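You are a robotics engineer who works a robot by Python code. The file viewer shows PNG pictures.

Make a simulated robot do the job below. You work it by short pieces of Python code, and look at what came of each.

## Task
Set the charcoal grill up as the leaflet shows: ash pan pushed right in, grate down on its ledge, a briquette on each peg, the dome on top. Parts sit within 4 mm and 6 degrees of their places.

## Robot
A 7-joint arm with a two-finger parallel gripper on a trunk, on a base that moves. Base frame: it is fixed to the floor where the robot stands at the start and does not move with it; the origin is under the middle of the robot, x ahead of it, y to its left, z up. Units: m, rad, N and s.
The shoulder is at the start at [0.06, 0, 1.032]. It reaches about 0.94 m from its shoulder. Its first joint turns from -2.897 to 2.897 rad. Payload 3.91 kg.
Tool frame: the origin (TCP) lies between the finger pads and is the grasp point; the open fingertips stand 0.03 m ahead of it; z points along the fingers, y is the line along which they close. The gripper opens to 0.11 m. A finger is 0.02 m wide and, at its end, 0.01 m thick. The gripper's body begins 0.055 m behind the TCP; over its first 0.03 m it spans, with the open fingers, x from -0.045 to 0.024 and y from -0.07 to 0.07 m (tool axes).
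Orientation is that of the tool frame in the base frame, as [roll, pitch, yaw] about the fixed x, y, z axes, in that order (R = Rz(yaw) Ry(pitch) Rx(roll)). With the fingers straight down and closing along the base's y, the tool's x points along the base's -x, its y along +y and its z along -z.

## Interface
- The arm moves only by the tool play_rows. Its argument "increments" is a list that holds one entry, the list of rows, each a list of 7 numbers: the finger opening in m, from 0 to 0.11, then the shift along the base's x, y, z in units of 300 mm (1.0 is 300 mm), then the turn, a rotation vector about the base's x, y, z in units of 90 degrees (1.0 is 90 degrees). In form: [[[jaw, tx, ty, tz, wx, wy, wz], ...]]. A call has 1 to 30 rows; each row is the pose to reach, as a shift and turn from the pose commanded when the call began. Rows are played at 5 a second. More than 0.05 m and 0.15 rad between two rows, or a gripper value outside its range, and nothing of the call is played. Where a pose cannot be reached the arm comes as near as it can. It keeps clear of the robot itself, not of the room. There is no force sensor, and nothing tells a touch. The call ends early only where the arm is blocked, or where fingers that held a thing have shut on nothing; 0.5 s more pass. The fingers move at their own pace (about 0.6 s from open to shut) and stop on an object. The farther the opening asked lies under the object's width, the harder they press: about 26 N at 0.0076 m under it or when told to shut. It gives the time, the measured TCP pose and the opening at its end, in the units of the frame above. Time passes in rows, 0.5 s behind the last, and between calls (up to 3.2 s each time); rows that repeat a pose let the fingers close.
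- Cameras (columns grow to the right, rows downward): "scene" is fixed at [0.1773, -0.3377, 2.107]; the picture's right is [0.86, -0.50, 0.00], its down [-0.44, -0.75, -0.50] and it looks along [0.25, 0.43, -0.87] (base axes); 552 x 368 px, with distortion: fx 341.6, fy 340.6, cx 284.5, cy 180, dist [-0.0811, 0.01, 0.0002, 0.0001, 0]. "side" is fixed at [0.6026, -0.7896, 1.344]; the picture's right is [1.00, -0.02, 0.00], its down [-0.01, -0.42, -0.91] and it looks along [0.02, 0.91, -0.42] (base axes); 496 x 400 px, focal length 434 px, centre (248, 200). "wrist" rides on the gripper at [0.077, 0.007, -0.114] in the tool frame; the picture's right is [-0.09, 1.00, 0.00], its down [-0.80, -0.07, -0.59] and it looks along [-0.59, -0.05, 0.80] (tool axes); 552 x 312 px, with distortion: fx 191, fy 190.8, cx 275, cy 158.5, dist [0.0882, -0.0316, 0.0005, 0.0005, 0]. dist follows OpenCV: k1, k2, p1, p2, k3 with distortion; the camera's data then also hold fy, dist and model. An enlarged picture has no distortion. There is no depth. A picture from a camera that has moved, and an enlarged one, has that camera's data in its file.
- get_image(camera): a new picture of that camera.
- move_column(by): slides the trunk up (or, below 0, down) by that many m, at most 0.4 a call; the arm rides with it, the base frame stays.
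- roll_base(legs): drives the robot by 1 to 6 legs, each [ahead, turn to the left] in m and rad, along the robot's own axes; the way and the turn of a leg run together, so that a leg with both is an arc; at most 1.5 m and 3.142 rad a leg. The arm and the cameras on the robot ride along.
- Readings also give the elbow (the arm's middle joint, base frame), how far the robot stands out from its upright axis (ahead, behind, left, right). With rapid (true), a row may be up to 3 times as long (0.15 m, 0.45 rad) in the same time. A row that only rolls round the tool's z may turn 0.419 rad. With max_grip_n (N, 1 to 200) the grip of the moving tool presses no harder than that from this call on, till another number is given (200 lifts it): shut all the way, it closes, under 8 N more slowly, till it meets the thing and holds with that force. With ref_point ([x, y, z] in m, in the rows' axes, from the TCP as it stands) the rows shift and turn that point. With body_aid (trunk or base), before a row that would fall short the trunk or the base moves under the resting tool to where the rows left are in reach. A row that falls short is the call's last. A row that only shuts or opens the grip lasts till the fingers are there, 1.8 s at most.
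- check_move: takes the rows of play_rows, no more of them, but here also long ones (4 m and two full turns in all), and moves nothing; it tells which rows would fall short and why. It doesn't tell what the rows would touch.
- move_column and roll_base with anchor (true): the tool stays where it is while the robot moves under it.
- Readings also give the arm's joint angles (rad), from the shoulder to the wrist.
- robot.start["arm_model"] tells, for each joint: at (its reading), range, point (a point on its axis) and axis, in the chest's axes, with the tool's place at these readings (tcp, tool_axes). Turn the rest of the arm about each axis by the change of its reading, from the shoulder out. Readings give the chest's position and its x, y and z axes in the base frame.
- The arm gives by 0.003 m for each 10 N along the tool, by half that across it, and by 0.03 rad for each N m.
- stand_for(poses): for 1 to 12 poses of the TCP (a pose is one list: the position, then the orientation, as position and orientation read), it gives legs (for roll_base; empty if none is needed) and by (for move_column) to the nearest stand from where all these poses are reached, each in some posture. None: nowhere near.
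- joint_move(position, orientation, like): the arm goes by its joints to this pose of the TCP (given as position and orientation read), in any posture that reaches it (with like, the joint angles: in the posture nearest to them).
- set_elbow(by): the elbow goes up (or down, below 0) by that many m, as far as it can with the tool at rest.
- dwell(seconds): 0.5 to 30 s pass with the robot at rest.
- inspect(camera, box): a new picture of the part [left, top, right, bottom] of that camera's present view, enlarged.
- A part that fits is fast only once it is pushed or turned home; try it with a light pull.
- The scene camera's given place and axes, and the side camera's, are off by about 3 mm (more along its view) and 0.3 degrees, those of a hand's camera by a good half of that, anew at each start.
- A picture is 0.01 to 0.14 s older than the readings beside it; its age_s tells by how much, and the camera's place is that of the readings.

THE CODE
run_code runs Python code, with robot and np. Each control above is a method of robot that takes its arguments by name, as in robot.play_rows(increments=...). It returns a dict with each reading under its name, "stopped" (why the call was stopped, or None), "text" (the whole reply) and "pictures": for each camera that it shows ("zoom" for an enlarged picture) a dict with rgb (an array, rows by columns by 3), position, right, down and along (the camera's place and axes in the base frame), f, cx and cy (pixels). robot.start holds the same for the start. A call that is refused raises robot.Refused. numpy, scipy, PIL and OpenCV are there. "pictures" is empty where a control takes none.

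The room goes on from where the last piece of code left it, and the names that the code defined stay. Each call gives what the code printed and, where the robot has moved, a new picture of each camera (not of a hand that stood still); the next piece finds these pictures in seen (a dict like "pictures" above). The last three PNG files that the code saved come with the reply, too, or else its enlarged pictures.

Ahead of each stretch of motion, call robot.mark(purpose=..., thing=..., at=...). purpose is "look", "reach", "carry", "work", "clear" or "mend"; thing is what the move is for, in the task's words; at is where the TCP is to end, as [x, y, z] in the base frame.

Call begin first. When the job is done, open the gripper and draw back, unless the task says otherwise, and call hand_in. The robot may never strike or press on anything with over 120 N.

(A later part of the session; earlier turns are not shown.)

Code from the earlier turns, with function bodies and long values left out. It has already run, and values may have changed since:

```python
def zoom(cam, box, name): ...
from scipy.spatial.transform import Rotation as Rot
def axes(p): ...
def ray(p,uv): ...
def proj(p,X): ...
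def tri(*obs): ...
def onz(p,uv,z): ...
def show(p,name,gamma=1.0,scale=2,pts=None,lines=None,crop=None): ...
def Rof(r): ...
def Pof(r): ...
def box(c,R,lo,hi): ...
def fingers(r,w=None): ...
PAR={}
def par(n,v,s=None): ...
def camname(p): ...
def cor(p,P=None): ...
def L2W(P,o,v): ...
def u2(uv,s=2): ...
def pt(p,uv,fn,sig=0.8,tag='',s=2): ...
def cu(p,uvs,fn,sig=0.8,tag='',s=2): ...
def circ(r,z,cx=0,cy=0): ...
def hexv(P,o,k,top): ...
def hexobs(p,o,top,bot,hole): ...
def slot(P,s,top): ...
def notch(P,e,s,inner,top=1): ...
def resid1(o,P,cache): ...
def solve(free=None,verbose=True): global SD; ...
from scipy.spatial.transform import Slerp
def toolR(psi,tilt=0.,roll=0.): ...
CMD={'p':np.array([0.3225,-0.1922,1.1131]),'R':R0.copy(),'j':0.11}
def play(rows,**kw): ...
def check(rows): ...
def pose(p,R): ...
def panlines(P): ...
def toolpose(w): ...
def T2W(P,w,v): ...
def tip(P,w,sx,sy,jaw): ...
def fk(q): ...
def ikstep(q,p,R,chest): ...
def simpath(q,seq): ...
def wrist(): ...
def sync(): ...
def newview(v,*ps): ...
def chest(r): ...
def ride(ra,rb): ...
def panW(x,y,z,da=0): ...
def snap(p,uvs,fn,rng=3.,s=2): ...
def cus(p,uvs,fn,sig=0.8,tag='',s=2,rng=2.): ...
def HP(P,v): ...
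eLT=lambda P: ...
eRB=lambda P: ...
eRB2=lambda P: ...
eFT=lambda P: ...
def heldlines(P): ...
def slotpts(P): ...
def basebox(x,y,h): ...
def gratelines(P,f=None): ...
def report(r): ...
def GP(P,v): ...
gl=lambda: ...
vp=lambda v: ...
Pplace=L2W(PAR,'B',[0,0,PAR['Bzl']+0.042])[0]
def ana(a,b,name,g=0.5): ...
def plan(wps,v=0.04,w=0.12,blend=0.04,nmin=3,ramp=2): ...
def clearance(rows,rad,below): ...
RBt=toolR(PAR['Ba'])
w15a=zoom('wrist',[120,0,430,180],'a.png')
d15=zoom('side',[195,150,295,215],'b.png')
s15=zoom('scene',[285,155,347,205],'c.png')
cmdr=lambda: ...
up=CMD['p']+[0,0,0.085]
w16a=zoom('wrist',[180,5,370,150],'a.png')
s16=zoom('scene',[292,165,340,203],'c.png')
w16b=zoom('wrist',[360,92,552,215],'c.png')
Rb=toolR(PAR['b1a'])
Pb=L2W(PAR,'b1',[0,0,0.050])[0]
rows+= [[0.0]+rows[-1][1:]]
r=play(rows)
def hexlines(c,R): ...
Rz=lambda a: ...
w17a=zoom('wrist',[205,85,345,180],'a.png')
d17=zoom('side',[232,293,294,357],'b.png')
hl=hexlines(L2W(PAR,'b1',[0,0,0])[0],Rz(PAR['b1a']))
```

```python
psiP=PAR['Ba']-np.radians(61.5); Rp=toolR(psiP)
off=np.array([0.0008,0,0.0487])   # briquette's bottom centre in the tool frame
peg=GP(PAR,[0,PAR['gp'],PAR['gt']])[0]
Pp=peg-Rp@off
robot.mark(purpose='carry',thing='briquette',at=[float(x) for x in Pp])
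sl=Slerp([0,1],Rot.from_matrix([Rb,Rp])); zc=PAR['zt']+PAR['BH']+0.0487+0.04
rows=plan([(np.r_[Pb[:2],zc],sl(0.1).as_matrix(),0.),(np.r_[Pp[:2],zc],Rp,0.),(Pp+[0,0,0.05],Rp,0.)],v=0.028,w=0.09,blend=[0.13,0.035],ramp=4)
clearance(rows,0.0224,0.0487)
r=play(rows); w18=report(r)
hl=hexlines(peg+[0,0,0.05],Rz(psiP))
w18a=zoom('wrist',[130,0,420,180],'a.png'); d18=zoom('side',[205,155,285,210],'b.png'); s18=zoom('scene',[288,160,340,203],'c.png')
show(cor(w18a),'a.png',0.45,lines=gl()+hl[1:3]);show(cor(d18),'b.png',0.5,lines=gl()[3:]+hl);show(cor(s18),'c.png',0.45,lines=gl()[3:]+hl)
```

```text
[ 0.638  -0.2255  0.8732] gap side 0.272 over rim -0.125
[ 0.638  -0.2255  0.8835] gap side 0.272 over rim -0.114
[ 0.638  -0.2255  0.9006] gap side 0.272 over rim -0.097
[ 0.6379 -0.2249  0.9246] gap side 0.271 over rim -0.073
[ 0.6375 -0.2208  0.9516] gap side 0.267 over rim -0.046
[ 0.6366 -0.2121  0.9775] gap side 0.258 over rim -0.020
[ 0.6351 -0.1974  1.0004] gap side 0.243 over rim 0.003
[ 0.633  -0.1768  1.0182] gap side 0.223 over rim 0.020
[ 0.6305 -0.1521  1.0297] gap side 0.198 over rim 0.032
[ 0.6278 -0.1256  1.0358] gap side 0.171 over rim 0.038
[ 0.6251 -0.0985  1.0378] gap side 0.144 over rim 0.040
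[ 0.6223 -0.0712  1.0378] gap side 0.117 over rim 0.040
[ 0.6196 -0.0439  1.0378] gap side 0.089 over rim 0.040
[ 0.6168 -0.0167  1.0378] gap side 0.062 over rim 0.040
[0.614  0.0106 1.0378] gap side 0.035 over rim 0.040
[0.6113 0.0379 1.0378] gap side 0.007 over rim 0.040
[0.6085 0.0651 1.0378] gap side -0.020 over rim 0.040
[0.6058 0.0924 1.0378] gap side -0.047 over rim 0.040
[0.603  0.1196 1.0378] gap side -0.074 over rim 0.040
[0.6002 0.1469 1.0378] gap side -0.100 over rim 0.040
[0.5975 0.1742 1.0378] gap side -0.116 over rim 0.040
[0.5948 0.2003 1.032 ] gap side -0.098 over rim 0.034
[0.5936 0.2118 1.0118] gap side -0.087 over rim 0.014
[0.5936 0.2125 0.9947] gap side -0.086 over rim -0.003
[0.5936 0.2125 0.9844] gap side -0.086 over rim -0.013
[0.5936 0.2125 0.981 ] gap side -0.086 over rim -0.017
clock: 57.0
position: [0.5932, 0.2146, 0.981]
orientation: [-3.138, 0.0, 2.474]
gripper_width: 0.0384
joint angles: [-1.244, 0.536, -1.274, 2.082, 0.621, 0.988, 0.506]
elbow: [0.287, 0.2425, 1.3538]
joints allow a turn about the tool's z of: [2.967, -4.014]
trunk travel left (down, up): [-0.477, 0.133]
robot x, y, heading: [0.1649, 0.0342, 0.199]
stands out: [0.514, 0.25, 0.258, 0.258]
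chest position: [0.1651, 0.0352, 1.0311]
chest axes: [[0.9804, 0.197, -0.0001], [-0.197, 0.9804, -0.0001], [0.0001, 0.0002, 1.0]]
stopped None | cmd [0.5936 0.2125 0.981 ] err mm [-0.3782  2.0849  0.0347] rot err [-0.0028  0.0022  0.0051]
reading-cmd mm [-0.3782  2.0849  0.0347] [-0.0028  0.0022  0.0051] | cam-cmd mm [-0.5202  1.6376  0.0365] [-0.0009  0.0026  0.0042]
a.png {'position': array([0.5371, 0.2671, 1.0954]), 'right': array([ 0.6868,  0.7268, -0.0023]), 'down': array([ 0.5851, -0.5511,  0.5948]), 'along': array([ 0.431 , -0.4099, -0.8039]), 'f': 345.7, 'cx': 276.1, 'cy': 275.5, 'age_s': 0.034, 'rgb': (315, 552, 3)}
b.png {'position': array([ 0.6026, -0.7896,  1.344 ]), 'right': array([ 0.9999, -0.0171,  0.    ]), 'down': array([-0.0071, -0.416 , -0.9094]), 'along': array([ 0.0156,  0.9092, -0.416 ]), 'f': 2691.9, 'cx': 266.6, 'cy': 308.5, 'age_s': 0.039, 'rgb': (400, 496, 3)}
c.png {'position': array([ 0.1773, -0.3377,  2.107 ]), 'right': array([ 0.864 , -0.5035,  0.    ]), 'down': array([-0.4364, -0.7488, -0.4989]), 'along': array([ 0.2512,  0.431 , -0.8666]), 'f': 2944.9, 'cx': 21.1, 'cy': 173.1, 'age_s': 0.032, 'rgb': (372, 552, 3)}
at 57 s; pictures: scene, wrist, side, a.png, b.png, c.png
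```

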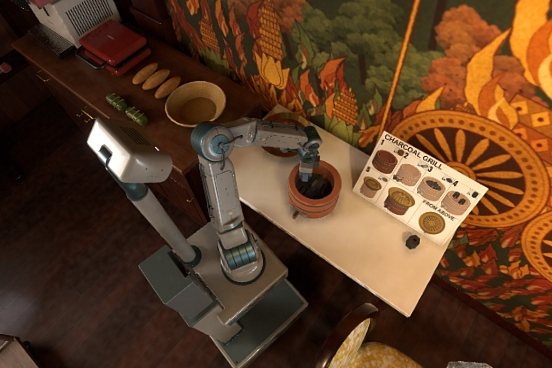

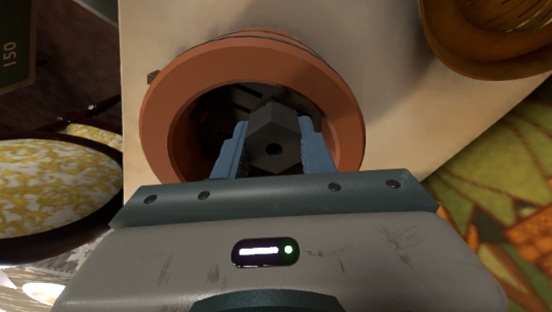

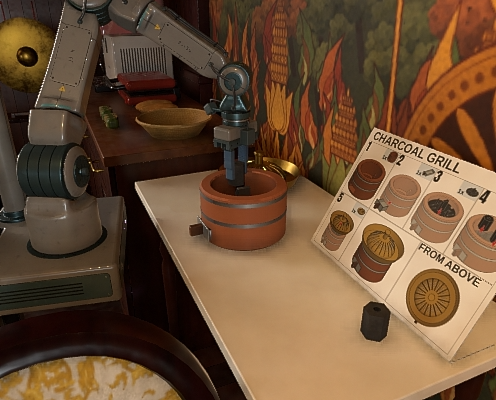

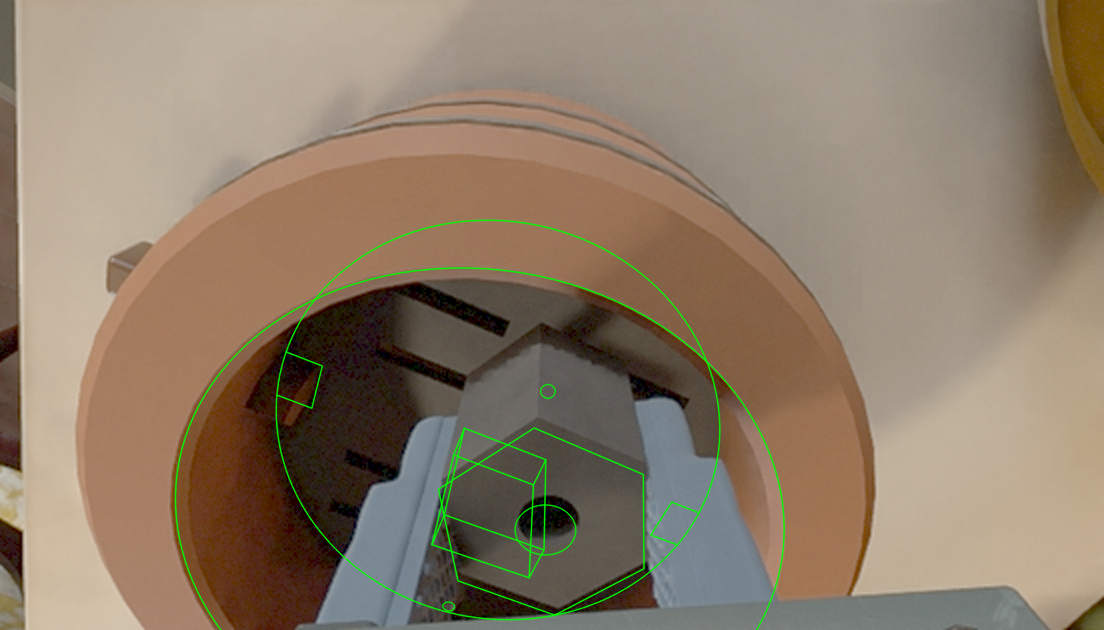

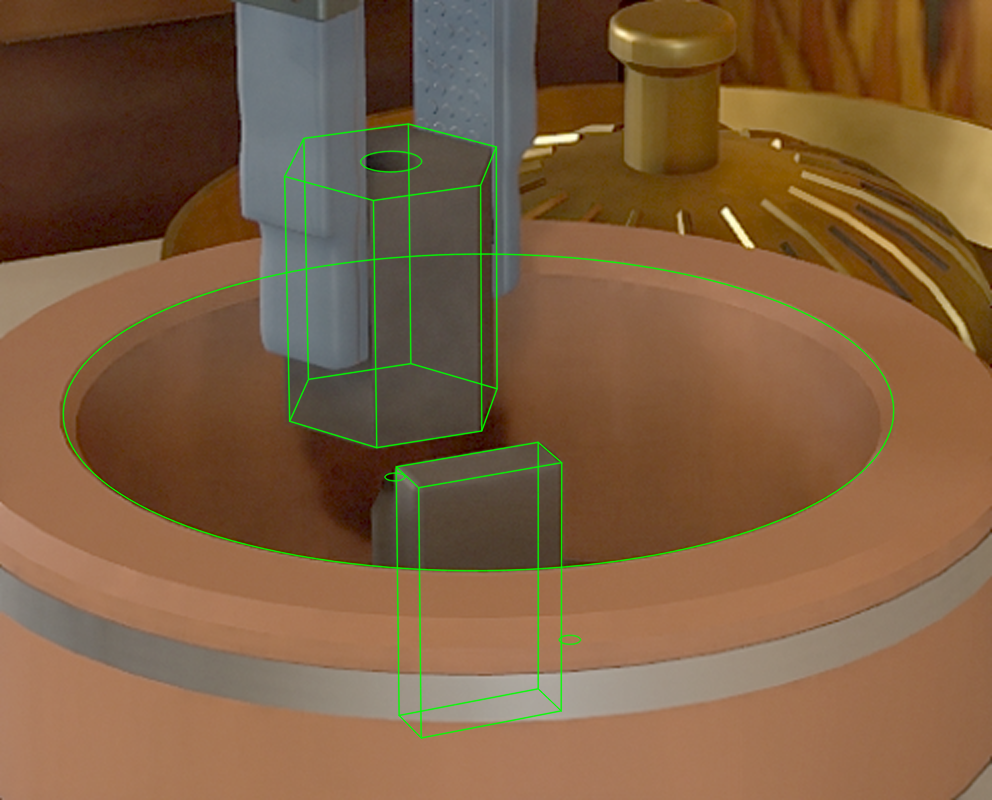

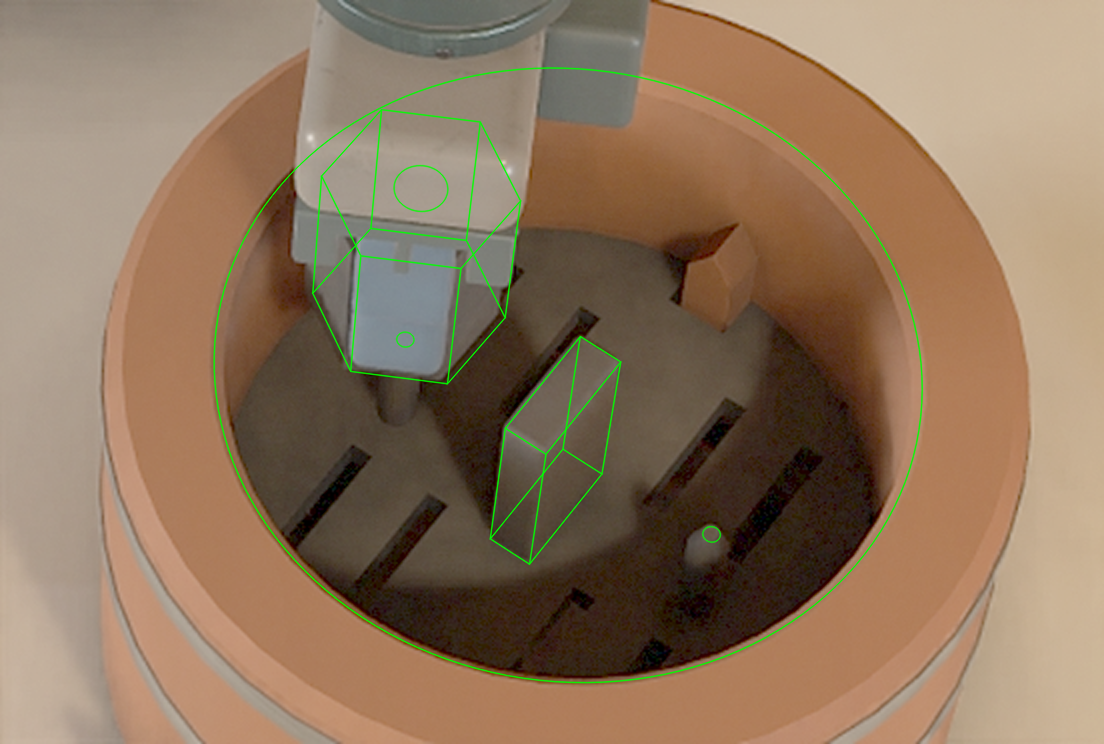

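```python
c=np.array([0.0007,-0.0017,0])
r=play(plan([(Pp+c+[0,0,0.042],Rp,0.),(Pp+c+[0,0,-0.0003],Rp,0.)],v=0.009,blend=0.003)); w19=report(r)
hl=hexlines(peg,Rz(psiP))
w19a=zoom('wrist',[130,0,420,180],'a.png'); d19=zoom('side',[205,155,285,210],'b.png'); s19=zoom('scene',[288,160,340,203],'c.png')
show(cor(w19a),'a.png',0.45,lines=gl()[-1:]+hl[1:3]);show(cor(d19),'b.png',0.5,lines=gl()[3:]+hl);show(cor(s19),'c.png',0.45,lines=gl()[3:]+hl)
```

```text
clock: 58.8
position: [0.5937, 0.2106, 0.9319]
orientation: [-3.141, -0.002, 2.475]
gripper_width: 0.0384
joint angles: [-1.134, 0.592, -1.143, 2.136, 0.723, 0.878, 0.419]
elbow: [0.3107, 0.2567, 1.3389]
joints allow a turn about the tool's z of: [2.967, -5.061]
trunk travel left (down, up): [-0.477, 0.133]
robot x, y, heading: [0.1649, 0.0342, 0.199]
stands out: [0.514, 0.25, 0.267, 0.258]
chest position: [0.1649, 0.0352, 1.0312]
chest axes: [[0.9804, 0.1971, 0.0002], [-0.1971, 0.9804, -0.0003], [-0.0002, 0.0002, 1.0]]
stopped None | cmd [0.5943 0.2108 0.9307] err mm [-0.5782 -0.2151  1.2347] rot err [0.0008 0.0019 0.0061]
reading-cmd mm [-0.5782 -0.2151  1.2347] [0.0008 0.0019 0.0061] | cam-cmd mm [0.5356 0.2258 1.7799] [0.001  0.0019 0.0056]
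a.png {'position': array([0.5387, 0.2637, 1.0469]), 'right': array([ 0.6858,  0.7277, -0.0005]), 'down': array([ 0.5855, -0.5514,  0.5942]), 'along': array([ 0.4322, -0.4078, -0.8043]), 'f': 345.7, 'cx': 276.1, 'cy': 275.5, 'age_s': 0.029, 'rgb': (315, 552, 3)}
b.png {'position': array([ 0.6026, -0.7896,  1.344 ]), 'right': array([ 0.9999, -0.0171,  0.    ]), 'down': array([-0.0071, -0.416 , -0.9094]), 'along': array([ 0.0156,  0.9092, -0.416 ]), 'f': 2691.9, 'cx': 266.6, 'cy': 308.5, 'age_s': 0.035, 'rgb': (400, 496, 3)}
c.png {'position': array([ 0.1773, -0.3377,  2.107 ]), 'right': array([ 0.864 , -0.5035,  0.    ]), 'down': array([-0.4364, -0.7488, -0.4989]), 'along': array([ 0.2512,  0.431 , -0.8666]), 'f': 2944.9, 'cx': 21.1, 'cy': 173.1, 'age_s': 0.027, 'rgb': (372, 552, 3)}
at 59 s; pictures: scene, wrist, side, a.png, b.png, c.png
```

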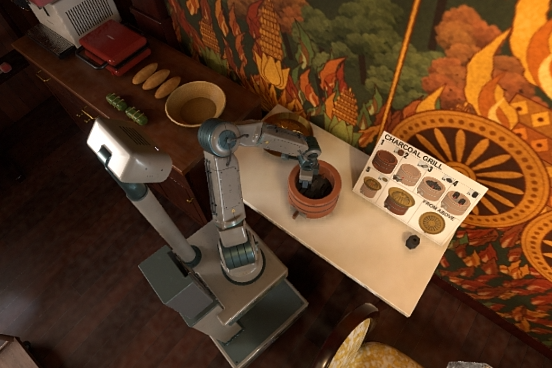

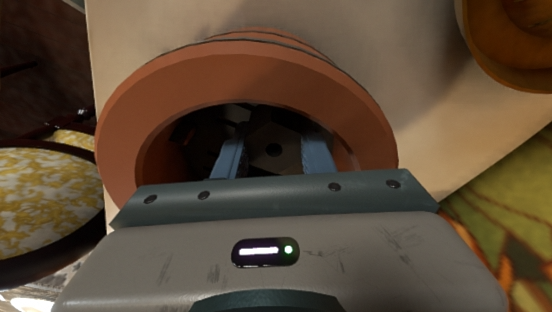

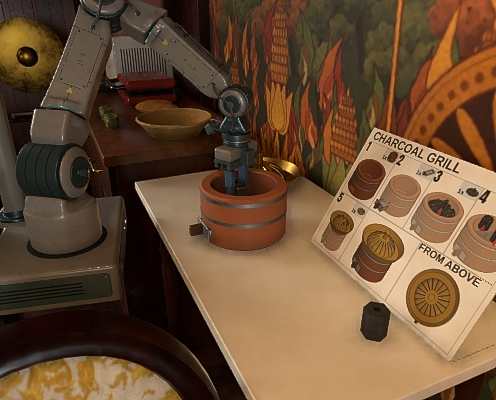

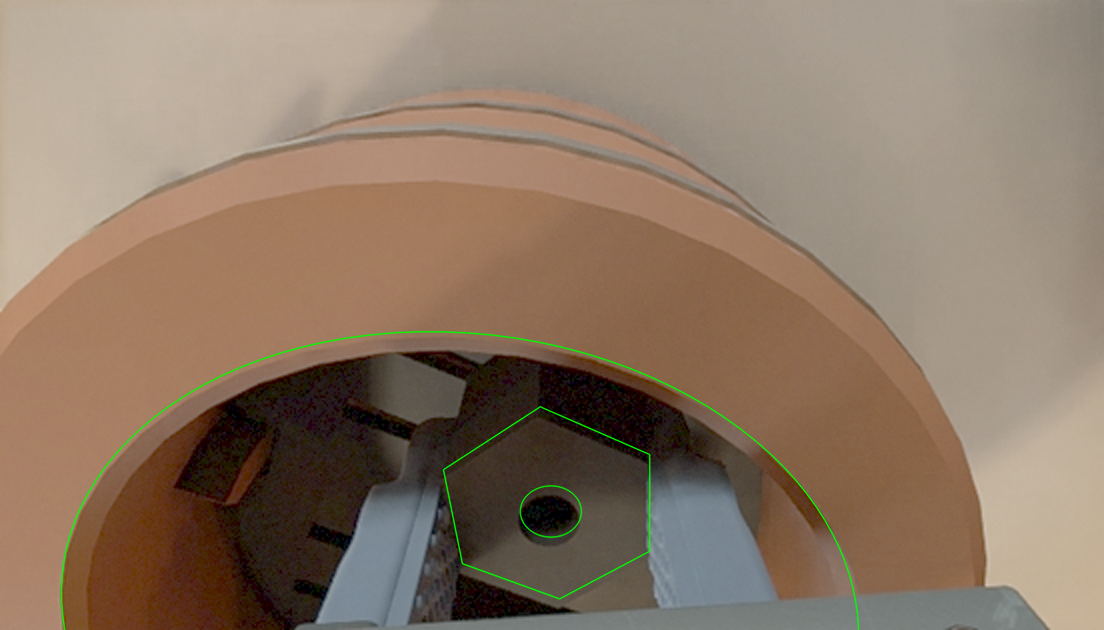

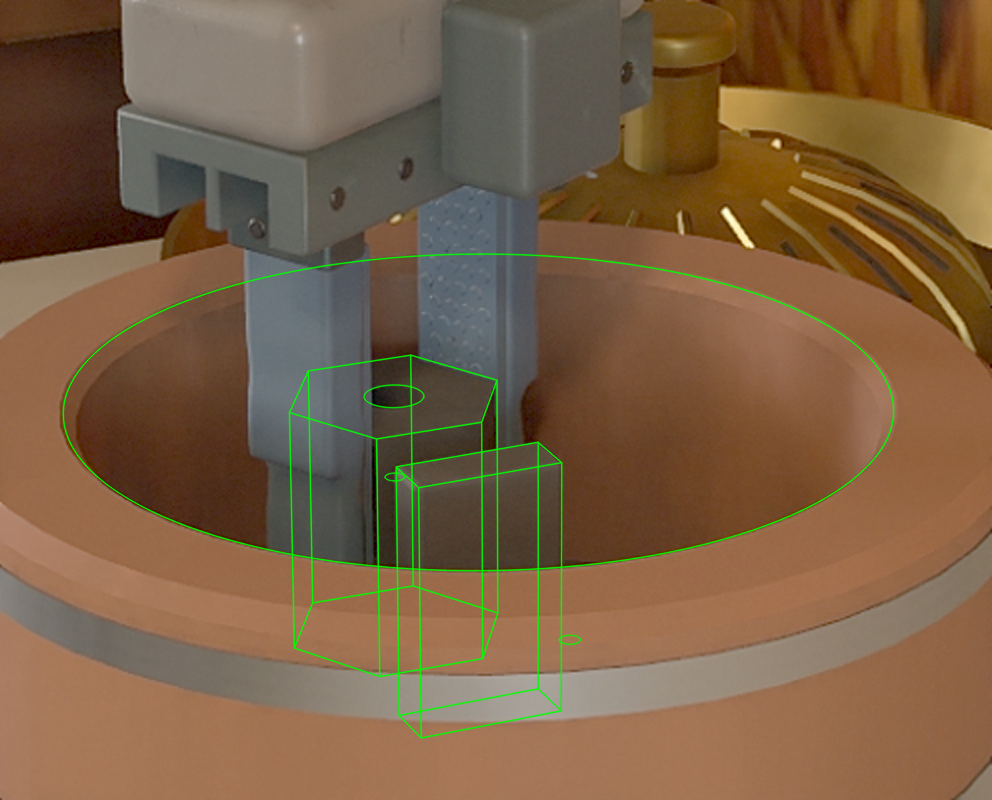

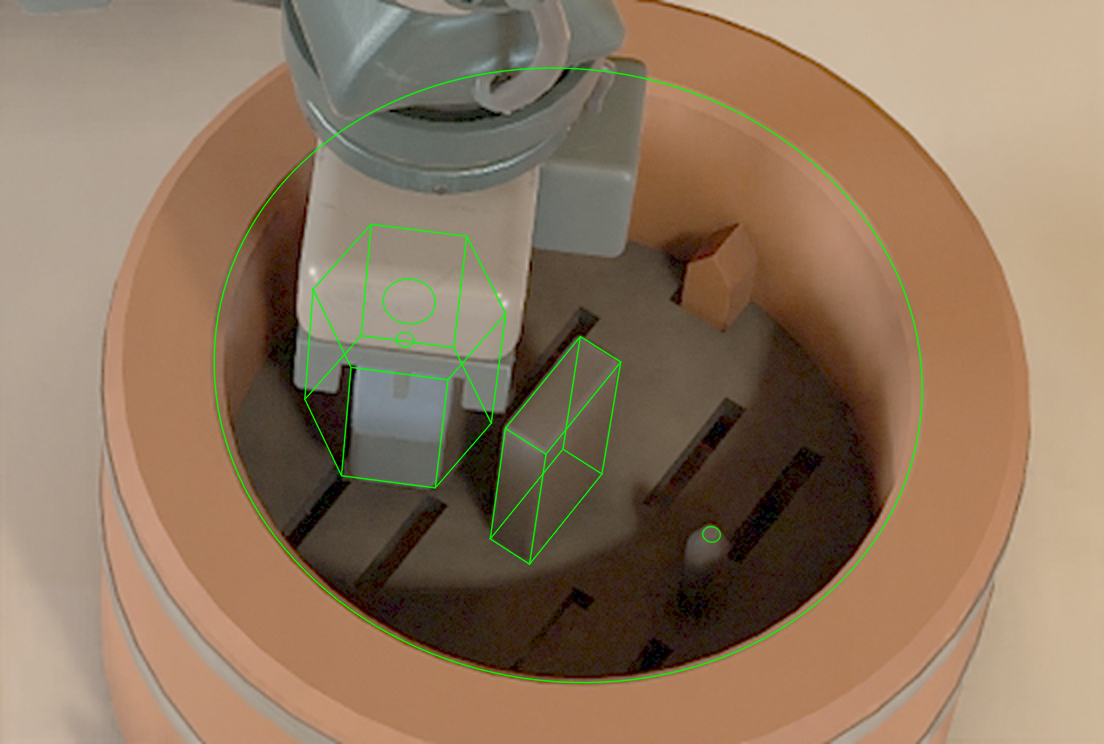

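```python
up=CMD['p']+[0,0,0.065]
robot.mark(purpose='clear',thing='briquette',at=[float(x) for x in up])
CMD['j']=0.0455
r=play([[0.0455,0,0,0,0,0,0]]+plan([(up,Rp,0.0455)],v=0.02))
w20a=zoom('wrist',[130,0,420,180],'c.png'); show(cor(w20a),'c.png',0.42,lines=gl()[-1:]+hl[1:3])
Rb=toolR(PAR['b2a']); Pb=L2W(PAR,'b2',[0,0,0.051])[0]+[-0.0004,-0.0008,0]
rows=plan([(CMD['p']+[0.03,-0.055,0.025],Slerp([0,1],Rot.from_matrix([Rp,Rb]))(0.15).as_matrix(),0.05),(np.r_[Pb[:2],1.0],Rb,0.06),(Pb,Rb,0.06)],v=0.04,blend=[0.04,0.075],ramp=3); check(rows)
```

```text
clock: 61.2
position: [0.5925, 0.2094, 0.9942]
orientation: [-3.141, -0.002, 2.475]
gripper_width: 0.0455
joint angles: [-1.264, 0.506, -1.306, 2.07, 0.585, 1.014, 0.522]
elbow: [0.281, 0.2337, 1.3575]
joints allow a turn about the tool's z of: [2.967, -4.014]
trunk travel left (down, up): [-0.477, 0.133]
robot x, y, heading: [0.1649, 0.0342, 0.199]
stands out: [0.513, 0.25, 0.258, 0.258]
chest position: [0.1649, 0.0351, 1.0303]
chest axes: [[0.9804, 0.1971, 0.0001], [-0.1971, 0.9804, -0.0001], [-0.0001, 0.0001, 1.0]]
stopped None | cmd [0.5943 0.2108 0.9957] err mm [-1.7782 -1.4151 -1.4653] rot err [0.0008 0.0019 0.0061]
c.png {'position': array([0.5379, 0.2623, 1.1105]), 'right': array([0.6856, 0.7279, 0.0011]), 'down': array([ 0.5856, -0.5526,  0.593 ]), 'along': array([ 0.4323, -0.4059, -0.8052]), 'f': 345.7, 'cx': 276.1, 'cy': 275.5, 'age_s': 0.023, 'rgb': (315, 552, 3)}
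18 every row is in reach
at 61 s; pictures: scene, wrist, side, c.png
```

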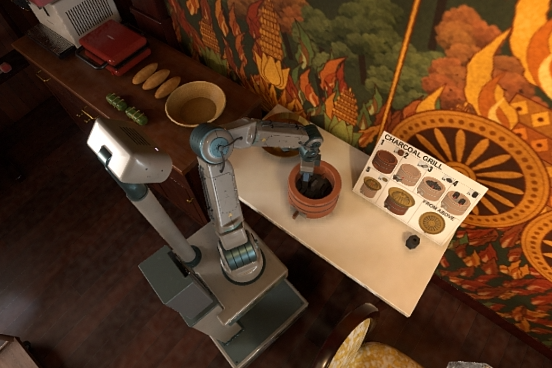

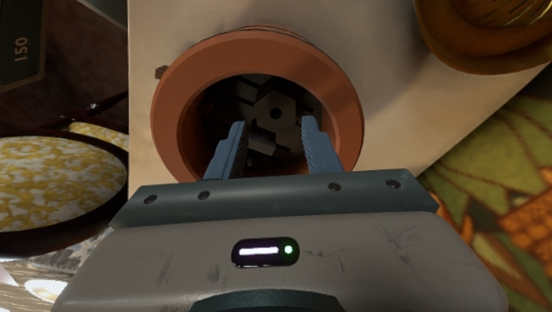

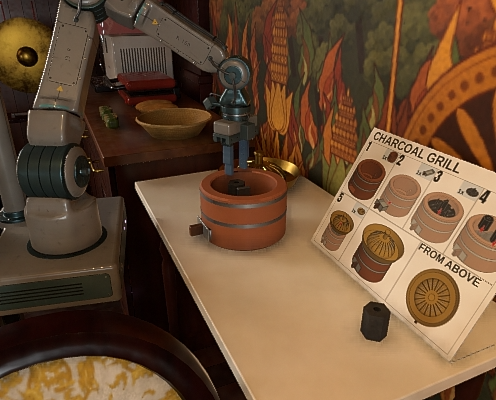

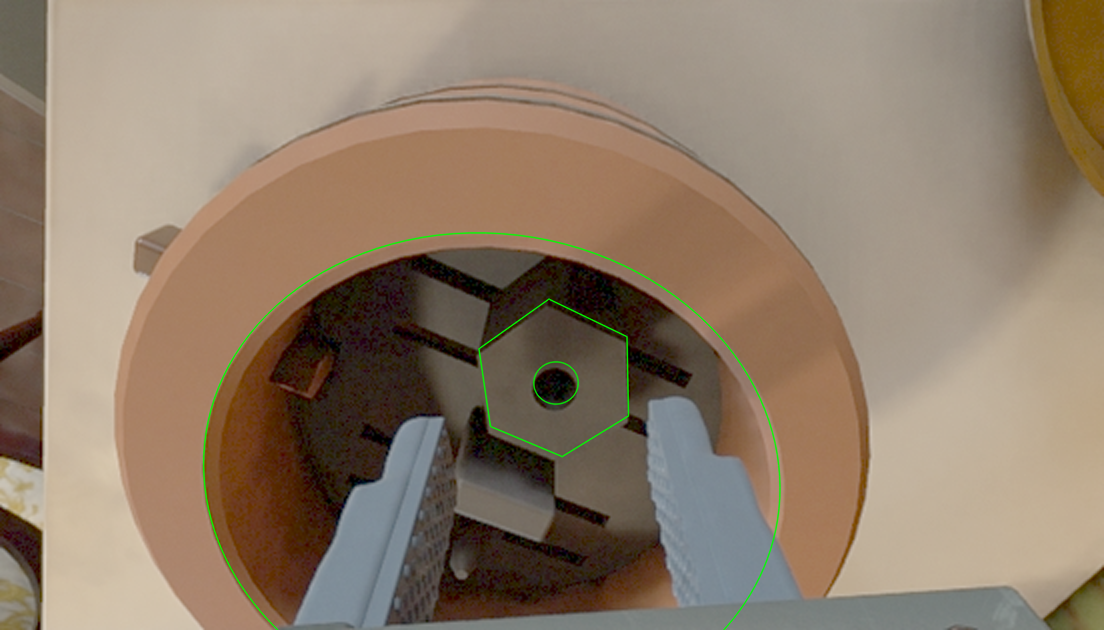

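```python
robot.mark(purpose='reach',thing='briquette',at=[float(x) for x in Pb])
rows=plan([(np.r_[Pb[:2],1.005],Rb,0.06),(Pb,Rb,0.06)],v=0.04,blend=0.08,ramp=3)
rows+= [[0.0]+rows[-1][1:]]
r=play(rows); w21=report(r)
w21a=zoom('wrist',[205,85,345,180],'a.png'); d21=zoom('side',[344,284,406,348],'b.png')
hl=hexlines(L2W(PAR,'b2',[0,0,0])[0],Rz(PAR['b2a']))
show(cor(w21a),'a.png',0.5,lines=hl);show(cor(d21),'b.png',0.5,lines=hl);ana(w17a,w21a,'c.png')
```

```text
clock: 66.1
position: [0.8296, -0.2054, 0.8694]
orientation: [3.141, -0.001, 2.831]
gripper_width: 0.0386
joint angles: [0.211, 1.114, -0.813, 1.121, 0.775, 1.199, -0.48]
elbow: [0.5769, 0.012, 1.1756]
joints allow a turn about the tool's z of: [3.665, -3.316]
trunk travel left (down, up): [-0.477, 0.133]
robot x, y, heading: [0.1649, 0.0342, 0.199]
stands out: [0.659, 0.25, 0.258, 0.428]
chest position: [0.1651, 0.035, 1.0306]
chest axes: [[0.9804, 0.197, -0.0001], [-0.197, 0.9804, 0.0001], [0.0001, 0.0, 1.0]]
stopped None | cmd [ 0.8308 -0.2057  0.8708] err mm [-1.1862  0.2769 -1.3884] rot err [ 0.0009  0.0008 -0.001 ]
reading-cmd mm [-1.1862  0.2769 -1.3884] [ 0.0009  0.0008 -0.001 ] | cam-cmd mm [-0.6569 -0.4434 -1.9618] [ 0.0005  0.0008 -0.0036]
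a.png {'position': array([ 0.7591, -0.1762,  0.9832]), 'right': array([0.3911, 0.9203, 0.0003]), 'down': array([ 0.7396, -0.3144,  0.5951]), 'along': array([ 0.5477, -0.2326, -0.8037]), 'f': 637.5, 'cx': 275.9, 'cy': 242.6, 'age_s': 0.043, 'rgb': (315, 552, 3)}
b.png {'position': array([ 0.6026, -0.7896,  1.344 ]), 'right': array([ 0.9999, -0.0171,  0.    ]), 'down': array([-0.0071, -0.416 , -0.9094]), 'along': array([ 0.0156,  0.9092, -0.416 ]), 'f': 2713.6, 'cx': -545.8, 'cy': -525.0, 'age_s': 0.016, 'rgb': (400, 496, 3)}
at 66 s; pictures: scene, wrist, side, a.png, b.png, c.png
```

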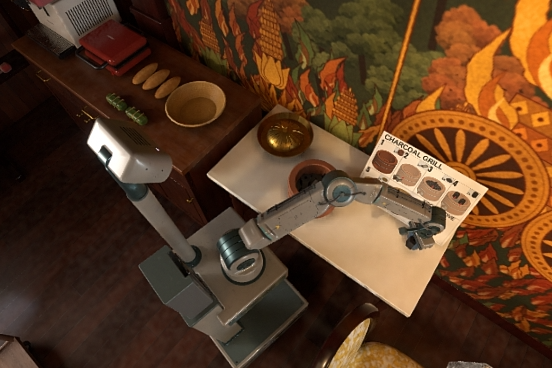

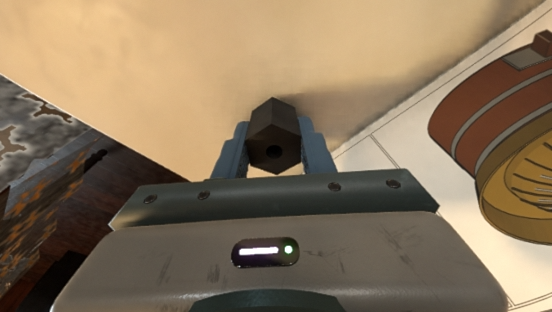

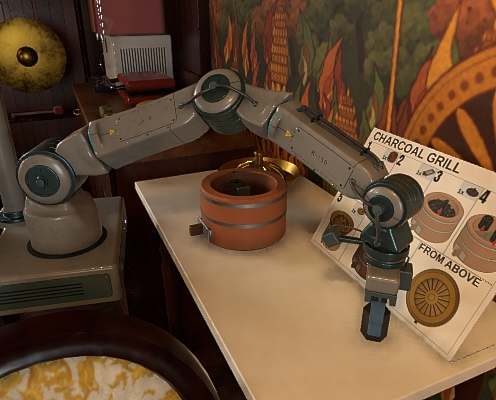

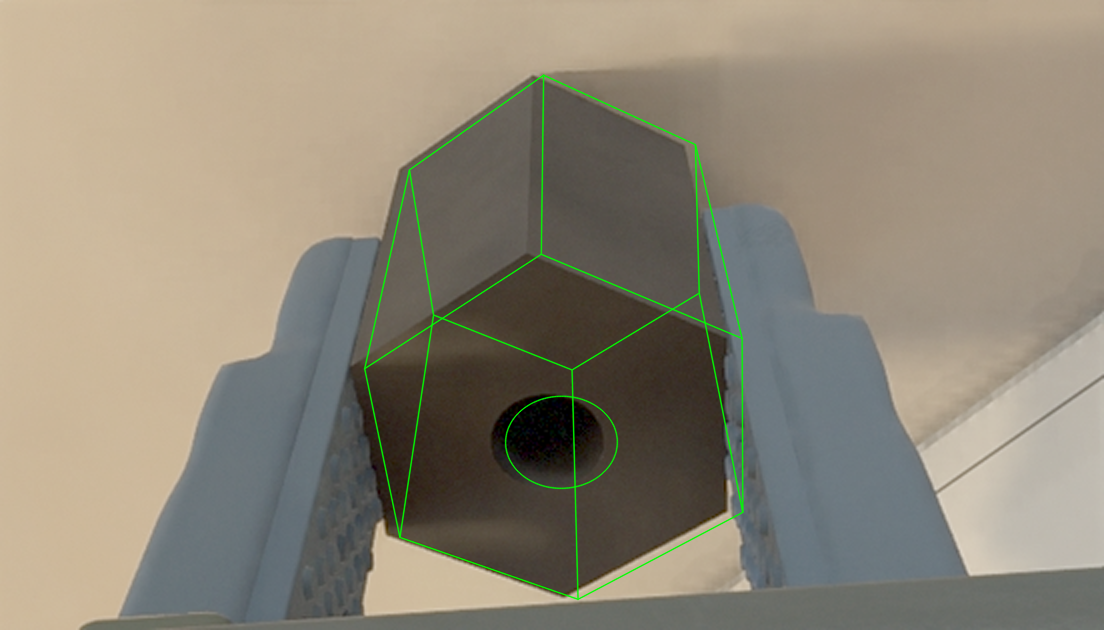

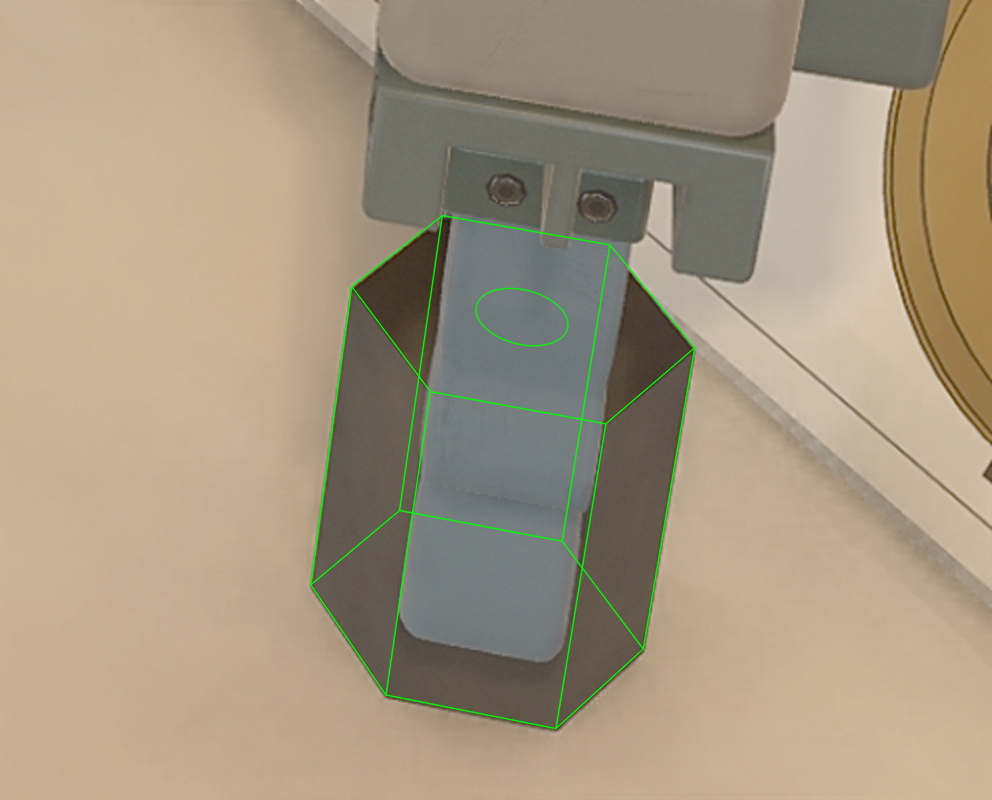

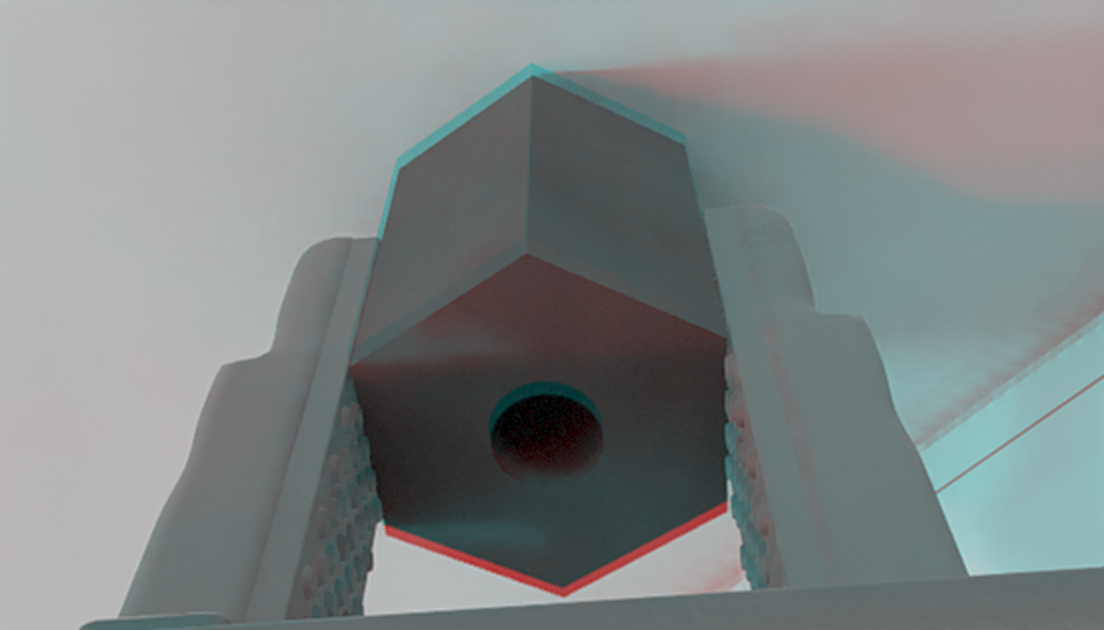

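```python
off=np.array([-0.0008,0,0.049])
peg2=GP(PAR,[0,-PAR['gp'],PAR['gt']])[0]
Pp=peg2-Rp@off+[0.0003,-0.0008,0]
robot.mark(purpose='carry',thing='briquette',at=[float(x) for x in Pp])
sl=Slerp([0,1],Rot.from_matrix([Rb,Rp])); zc=PAR['zt']+PAR['BH']+0.049+0.033
rows=plan([(np.r_[Pb[:2],zc],sl(0.1).as_matrix(),0.),(np.r_[Pp[:2],zc],Rp,0.),(Pp+[0,0,0.05],Rp,0.)],v=0.028,w=0.09,blend=[0.13,0.028],ramp=4)
clearance(rows[-7:],0.0224,0.049)
r=play(rows); w22=report(r)
hl=hexlines(peg2+[0,0,0.05],Rz(psiP))
w22a=zoom('wrist',[130,0,420,180],'a.png'); d22=zoom('side',[205,155,285,210],'b.png'); s22=zoom('scene',[288,160,340,203],'c.png')
show(cor(w22a),'a.png',0.45,lines=gl()[3:]+hl[1:3]);show(cor(d22),'b.png',0.5,lines=gl()[3:]+hl);show(cor(s22),'c.png',0.45,lines=gl()[3:]+hl)
```

```text
[0.6623 0.0736 1.0311] gap side -0.016 over rim 0.033
[0.6482 0.097  1.0311] gap side -0.043 over rim 0.033
[0.6342 0.1203 1.0293] gap side -0.070 over rim 0.031
[0.6266 0.1329 1.012 ] gap side -0.084 over rim 0.014
[0.6261 0.1337 0.9949] gap side -0.085 over rim -0.003
[0.6261 0.1337 0.9847] gap side -0.085 over rim -0.013
[0.6261 0.1337 0.9813] gap side -0.085 over rim -0.017
clock: 71.3
position: [0.626, 0.1334, 0.981]
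orientation: [-3.139, -0.004, 2.469]
gripper_width: 0.0386
joint angles: [-0.995, 0.517, -1.227, 2.065, 0.593, 0.983, 0.326]
elbow: [0.3303, 0.2179, 1.3561]
joints allow a turn about the tool's z of: [3.142, -3.84]
trunk travel left (down, up): [-0.477, 0.133]
robot x, y, heading: [0.1649, 0.0342, 0.199]
stands out: [0.53, 0.25, 0.258, 0.258]
chest position: [0.1651, 0.0351, 1.0308]
chest axes: [[0.9804, 0.197, -0.0001], [-0.197, 0.9804, -0.0001], [0.0, 0.0001, 1.0]]
stopped None | cmd [0.6261 0.1337 0.9813] err mm [-0.1024 -0.2787 -0.2653] rot err [0.0005 0.0047 0.0001]
reading-cmd mm [-0.1024 -0.2787 -0.2653] [0.0005 0.0047 0.0001] | cam-cmd mm [-0.817   0.4061  0.1952] [0.0011 0.0069 0.0008]
a.png {'position': array([0.57  , 0.187 , 1.0962]), 'right': array([ 0.6893,  0.7245, -0.0039]), 'down': array([ 0.5858, -0.5543,  0.5912]), 'along': array([ 0.4262, -0.4098, -0.8065]), 'f': 345.7, 'cx': 276.1, 'cy': 275.5, 'age_s': 0.03, 'rgb': (315, 552, 3)}
b.png {'position': array([ 0.6026, -0.7896,  1.344 ]), 'right': array([ 0.9999, -0.0171,  0.    ]), 'down': array([-0.0071, -0.416 , -0.9094]), 'along': array([ 0.0156,  0.9092, -0.416 ]), 'f': 2691.9, 'cx': 266.6, 'cy': 308.5, 'age_s': 0.035, 'rgb': (400, 496, 3)}
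c.png {'position': array([ 0.1773, -0.3377,  2.107 ]), 'right': array([ 0.864 , -0.5035,  0.    ]), 'down': array([-0.4364, -0.7488, -0.4989]), 'along': array([ 0.2512,  0.431 , -0.8666]), 'f': 2944.9, 'cx': 21.1, 'cy': 173.1, 'age_s': 0.028, 'rgb': (372, 552, 3)}
at 71 s; pictures: scene, wrist, side, a.png, b.png, c.png
```

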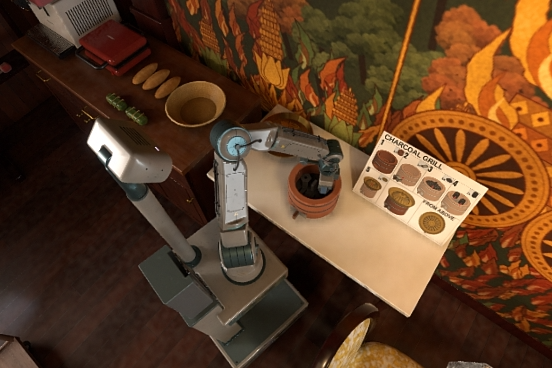

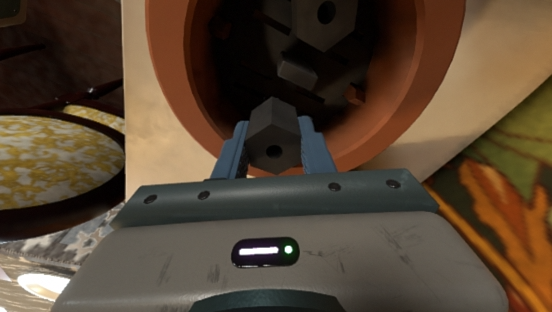

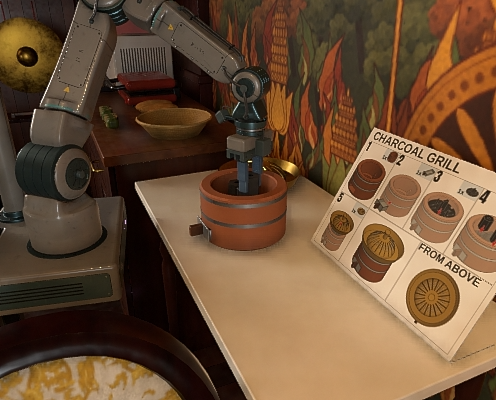

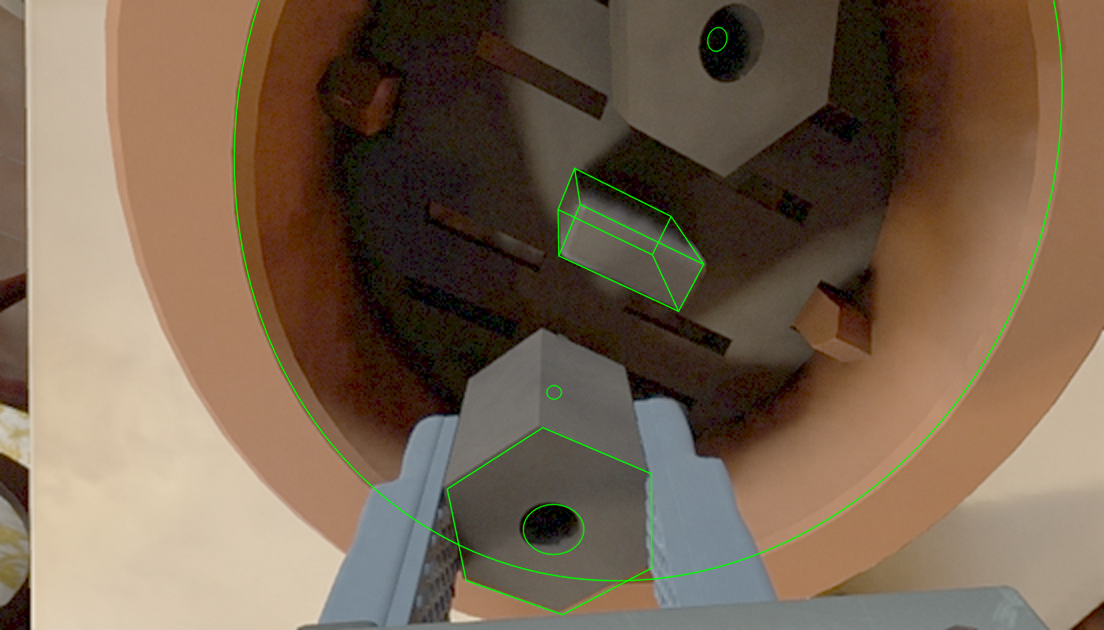

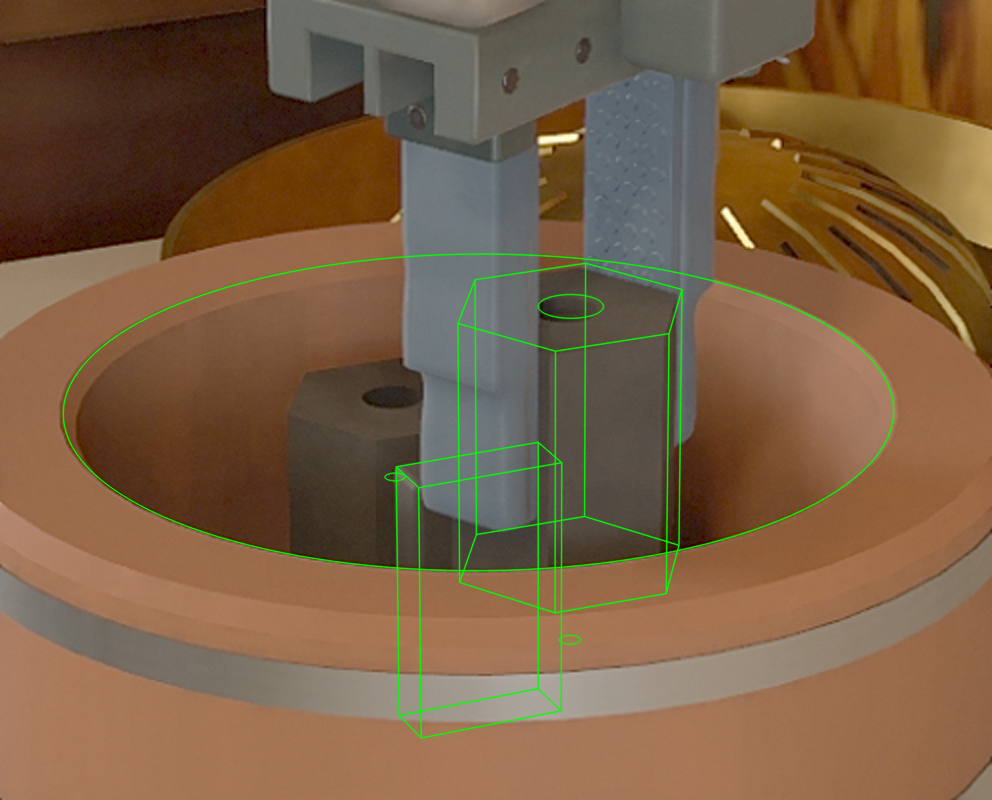

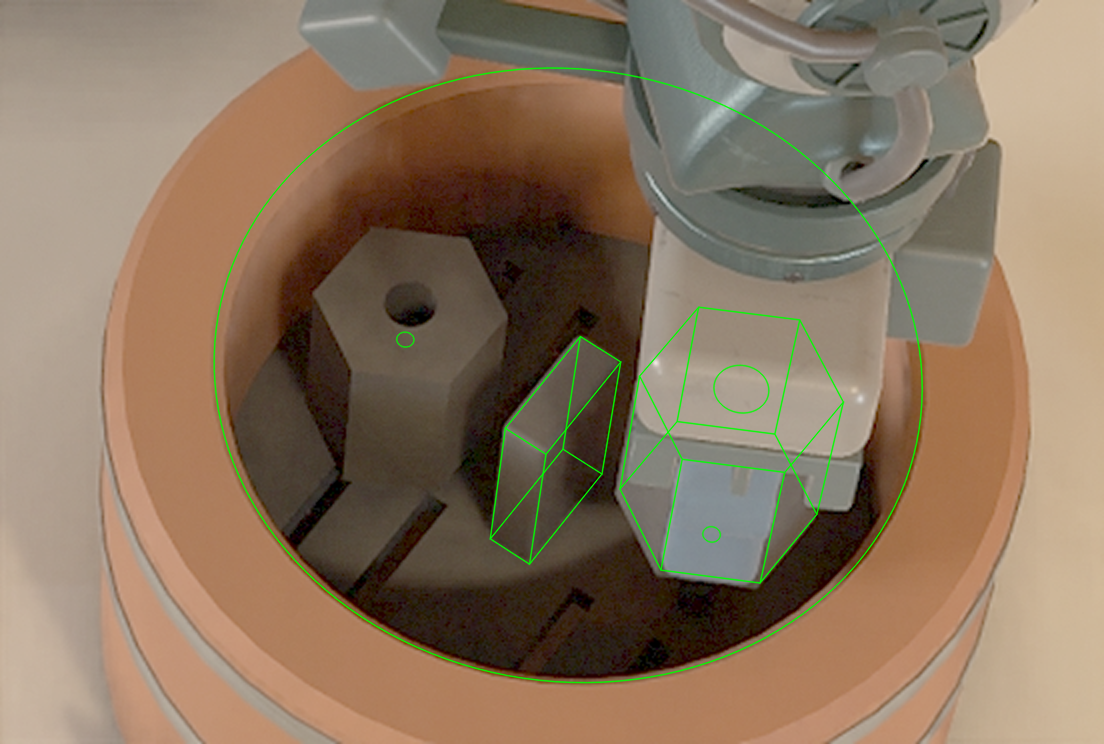

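```python
c=np.array([0.001,0.0004,0])
r=play(plan([(Pp+c+[0,0,0.042],Rp,0.),(Pp+c+[0,0,-0.0003],Rp,0.)],v=0.009,blend=0.003)); w23=report(r)
hl=hexlines(peg2,Rz(psiP))
w23a=zoom('wrist',[130,0,420,180],'a.png'); d23=zoom('side',[205,155,285,210],'b.png'); s23=zoom('scene',[288,160,340,203],'c.png')
show(cor(w23a),'a.png',0.45,lines=gl()[3:]+hl[1:3]);show(cor(d23),'b.png',0.5,lines=gl()[3:]+hl);show(cor(s23),'c.png',0.45,lines=gl()[3:]+hl)
```

```text
clock: 73.1
position: [0.6277, 0.1356, 0.9324]
orientation: [3.141, 0.002, 2.468]
gripper_width: 0.0386
joint angles: [-0.908, 0.593, -1.117, 2.114, 0.71, 0.876, 0.239]
elbow: [0.3592, 0.2334, 1.3381]
joints allow a turn about the tool's z of: [3.142, -4.887]
trunk travel left (down, up): [-0.477, 0.133]
robot x, y, heading: [0.165, 0.0342, 0.199]
stands out: [0.531, 0.25, 0.258, 0.258]
chest position: [0.1653, 0.0351, 1.0327]
chest axes: [[0.9804, 0.1971, 0.0003], [-0.1971, 0.9804, -0.0001], [-0.0003, 0.0001, 1.0]]
stopped None | cmd [0.6271 0.1341 0.931 ] err mm [0.5976 1.5213 1.4347] rot err [-0.0008 -0.0019 -0.0009]
reading-cmd mm [0.5976 1.5213 1.4347] [-0.0008 -0.0019 -0.0009] | cam-cmd mm [-0.3929 -0.0263  1.2504] [-0.0009 -0.0012 -0.0012]
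a.png {'position': array([0.5706, 0.1873, 1.0464]), 'right': array([0.6907, 0.7231, 0.0003]), 'down': array([ 0.58  , -0.5542,  0.5971]), 'along': array([ 0.4319, -0.4122, -0.8023]), 'f': 345.7, 'cx': 276.1, 'cy': 275.5, 'age_s': 0.025, 'rgb': (315, 552, 3)}
b.png {'position': array([ 0.6026, -0.7896,  1.344 ]), 'right': array([ 0.9999, -0.0171,  0.    ]), 'down': array([-0.0071, -0.416 , -0.9094]), 'along': array([ 0.0156,  0.9092, -0.416 ]), 'f': 2691.9, 'cx': 266.6, 'cy': 308.5, 'age_s': 0.031, 'rgb': (400, 496, 3)}
c.png {'position': array([ 0.1773, -0.3377,  2.107 ]), 'right': array([ 0.864 , -0.5035,  0.    ]), 'down': array([-0.4364, -0.7488, -0.4989]), 'along': array([ 0.2512,  0.431 , -0.8666]), 'f': 2944.9, 'cx': 21.1, 'cy': 173.1, 'age_s': 0.023, 'rgb': (372, 552, 3)}
at 73 s; pictures: scene, wrist, side, a.png, b.png, c.png
```

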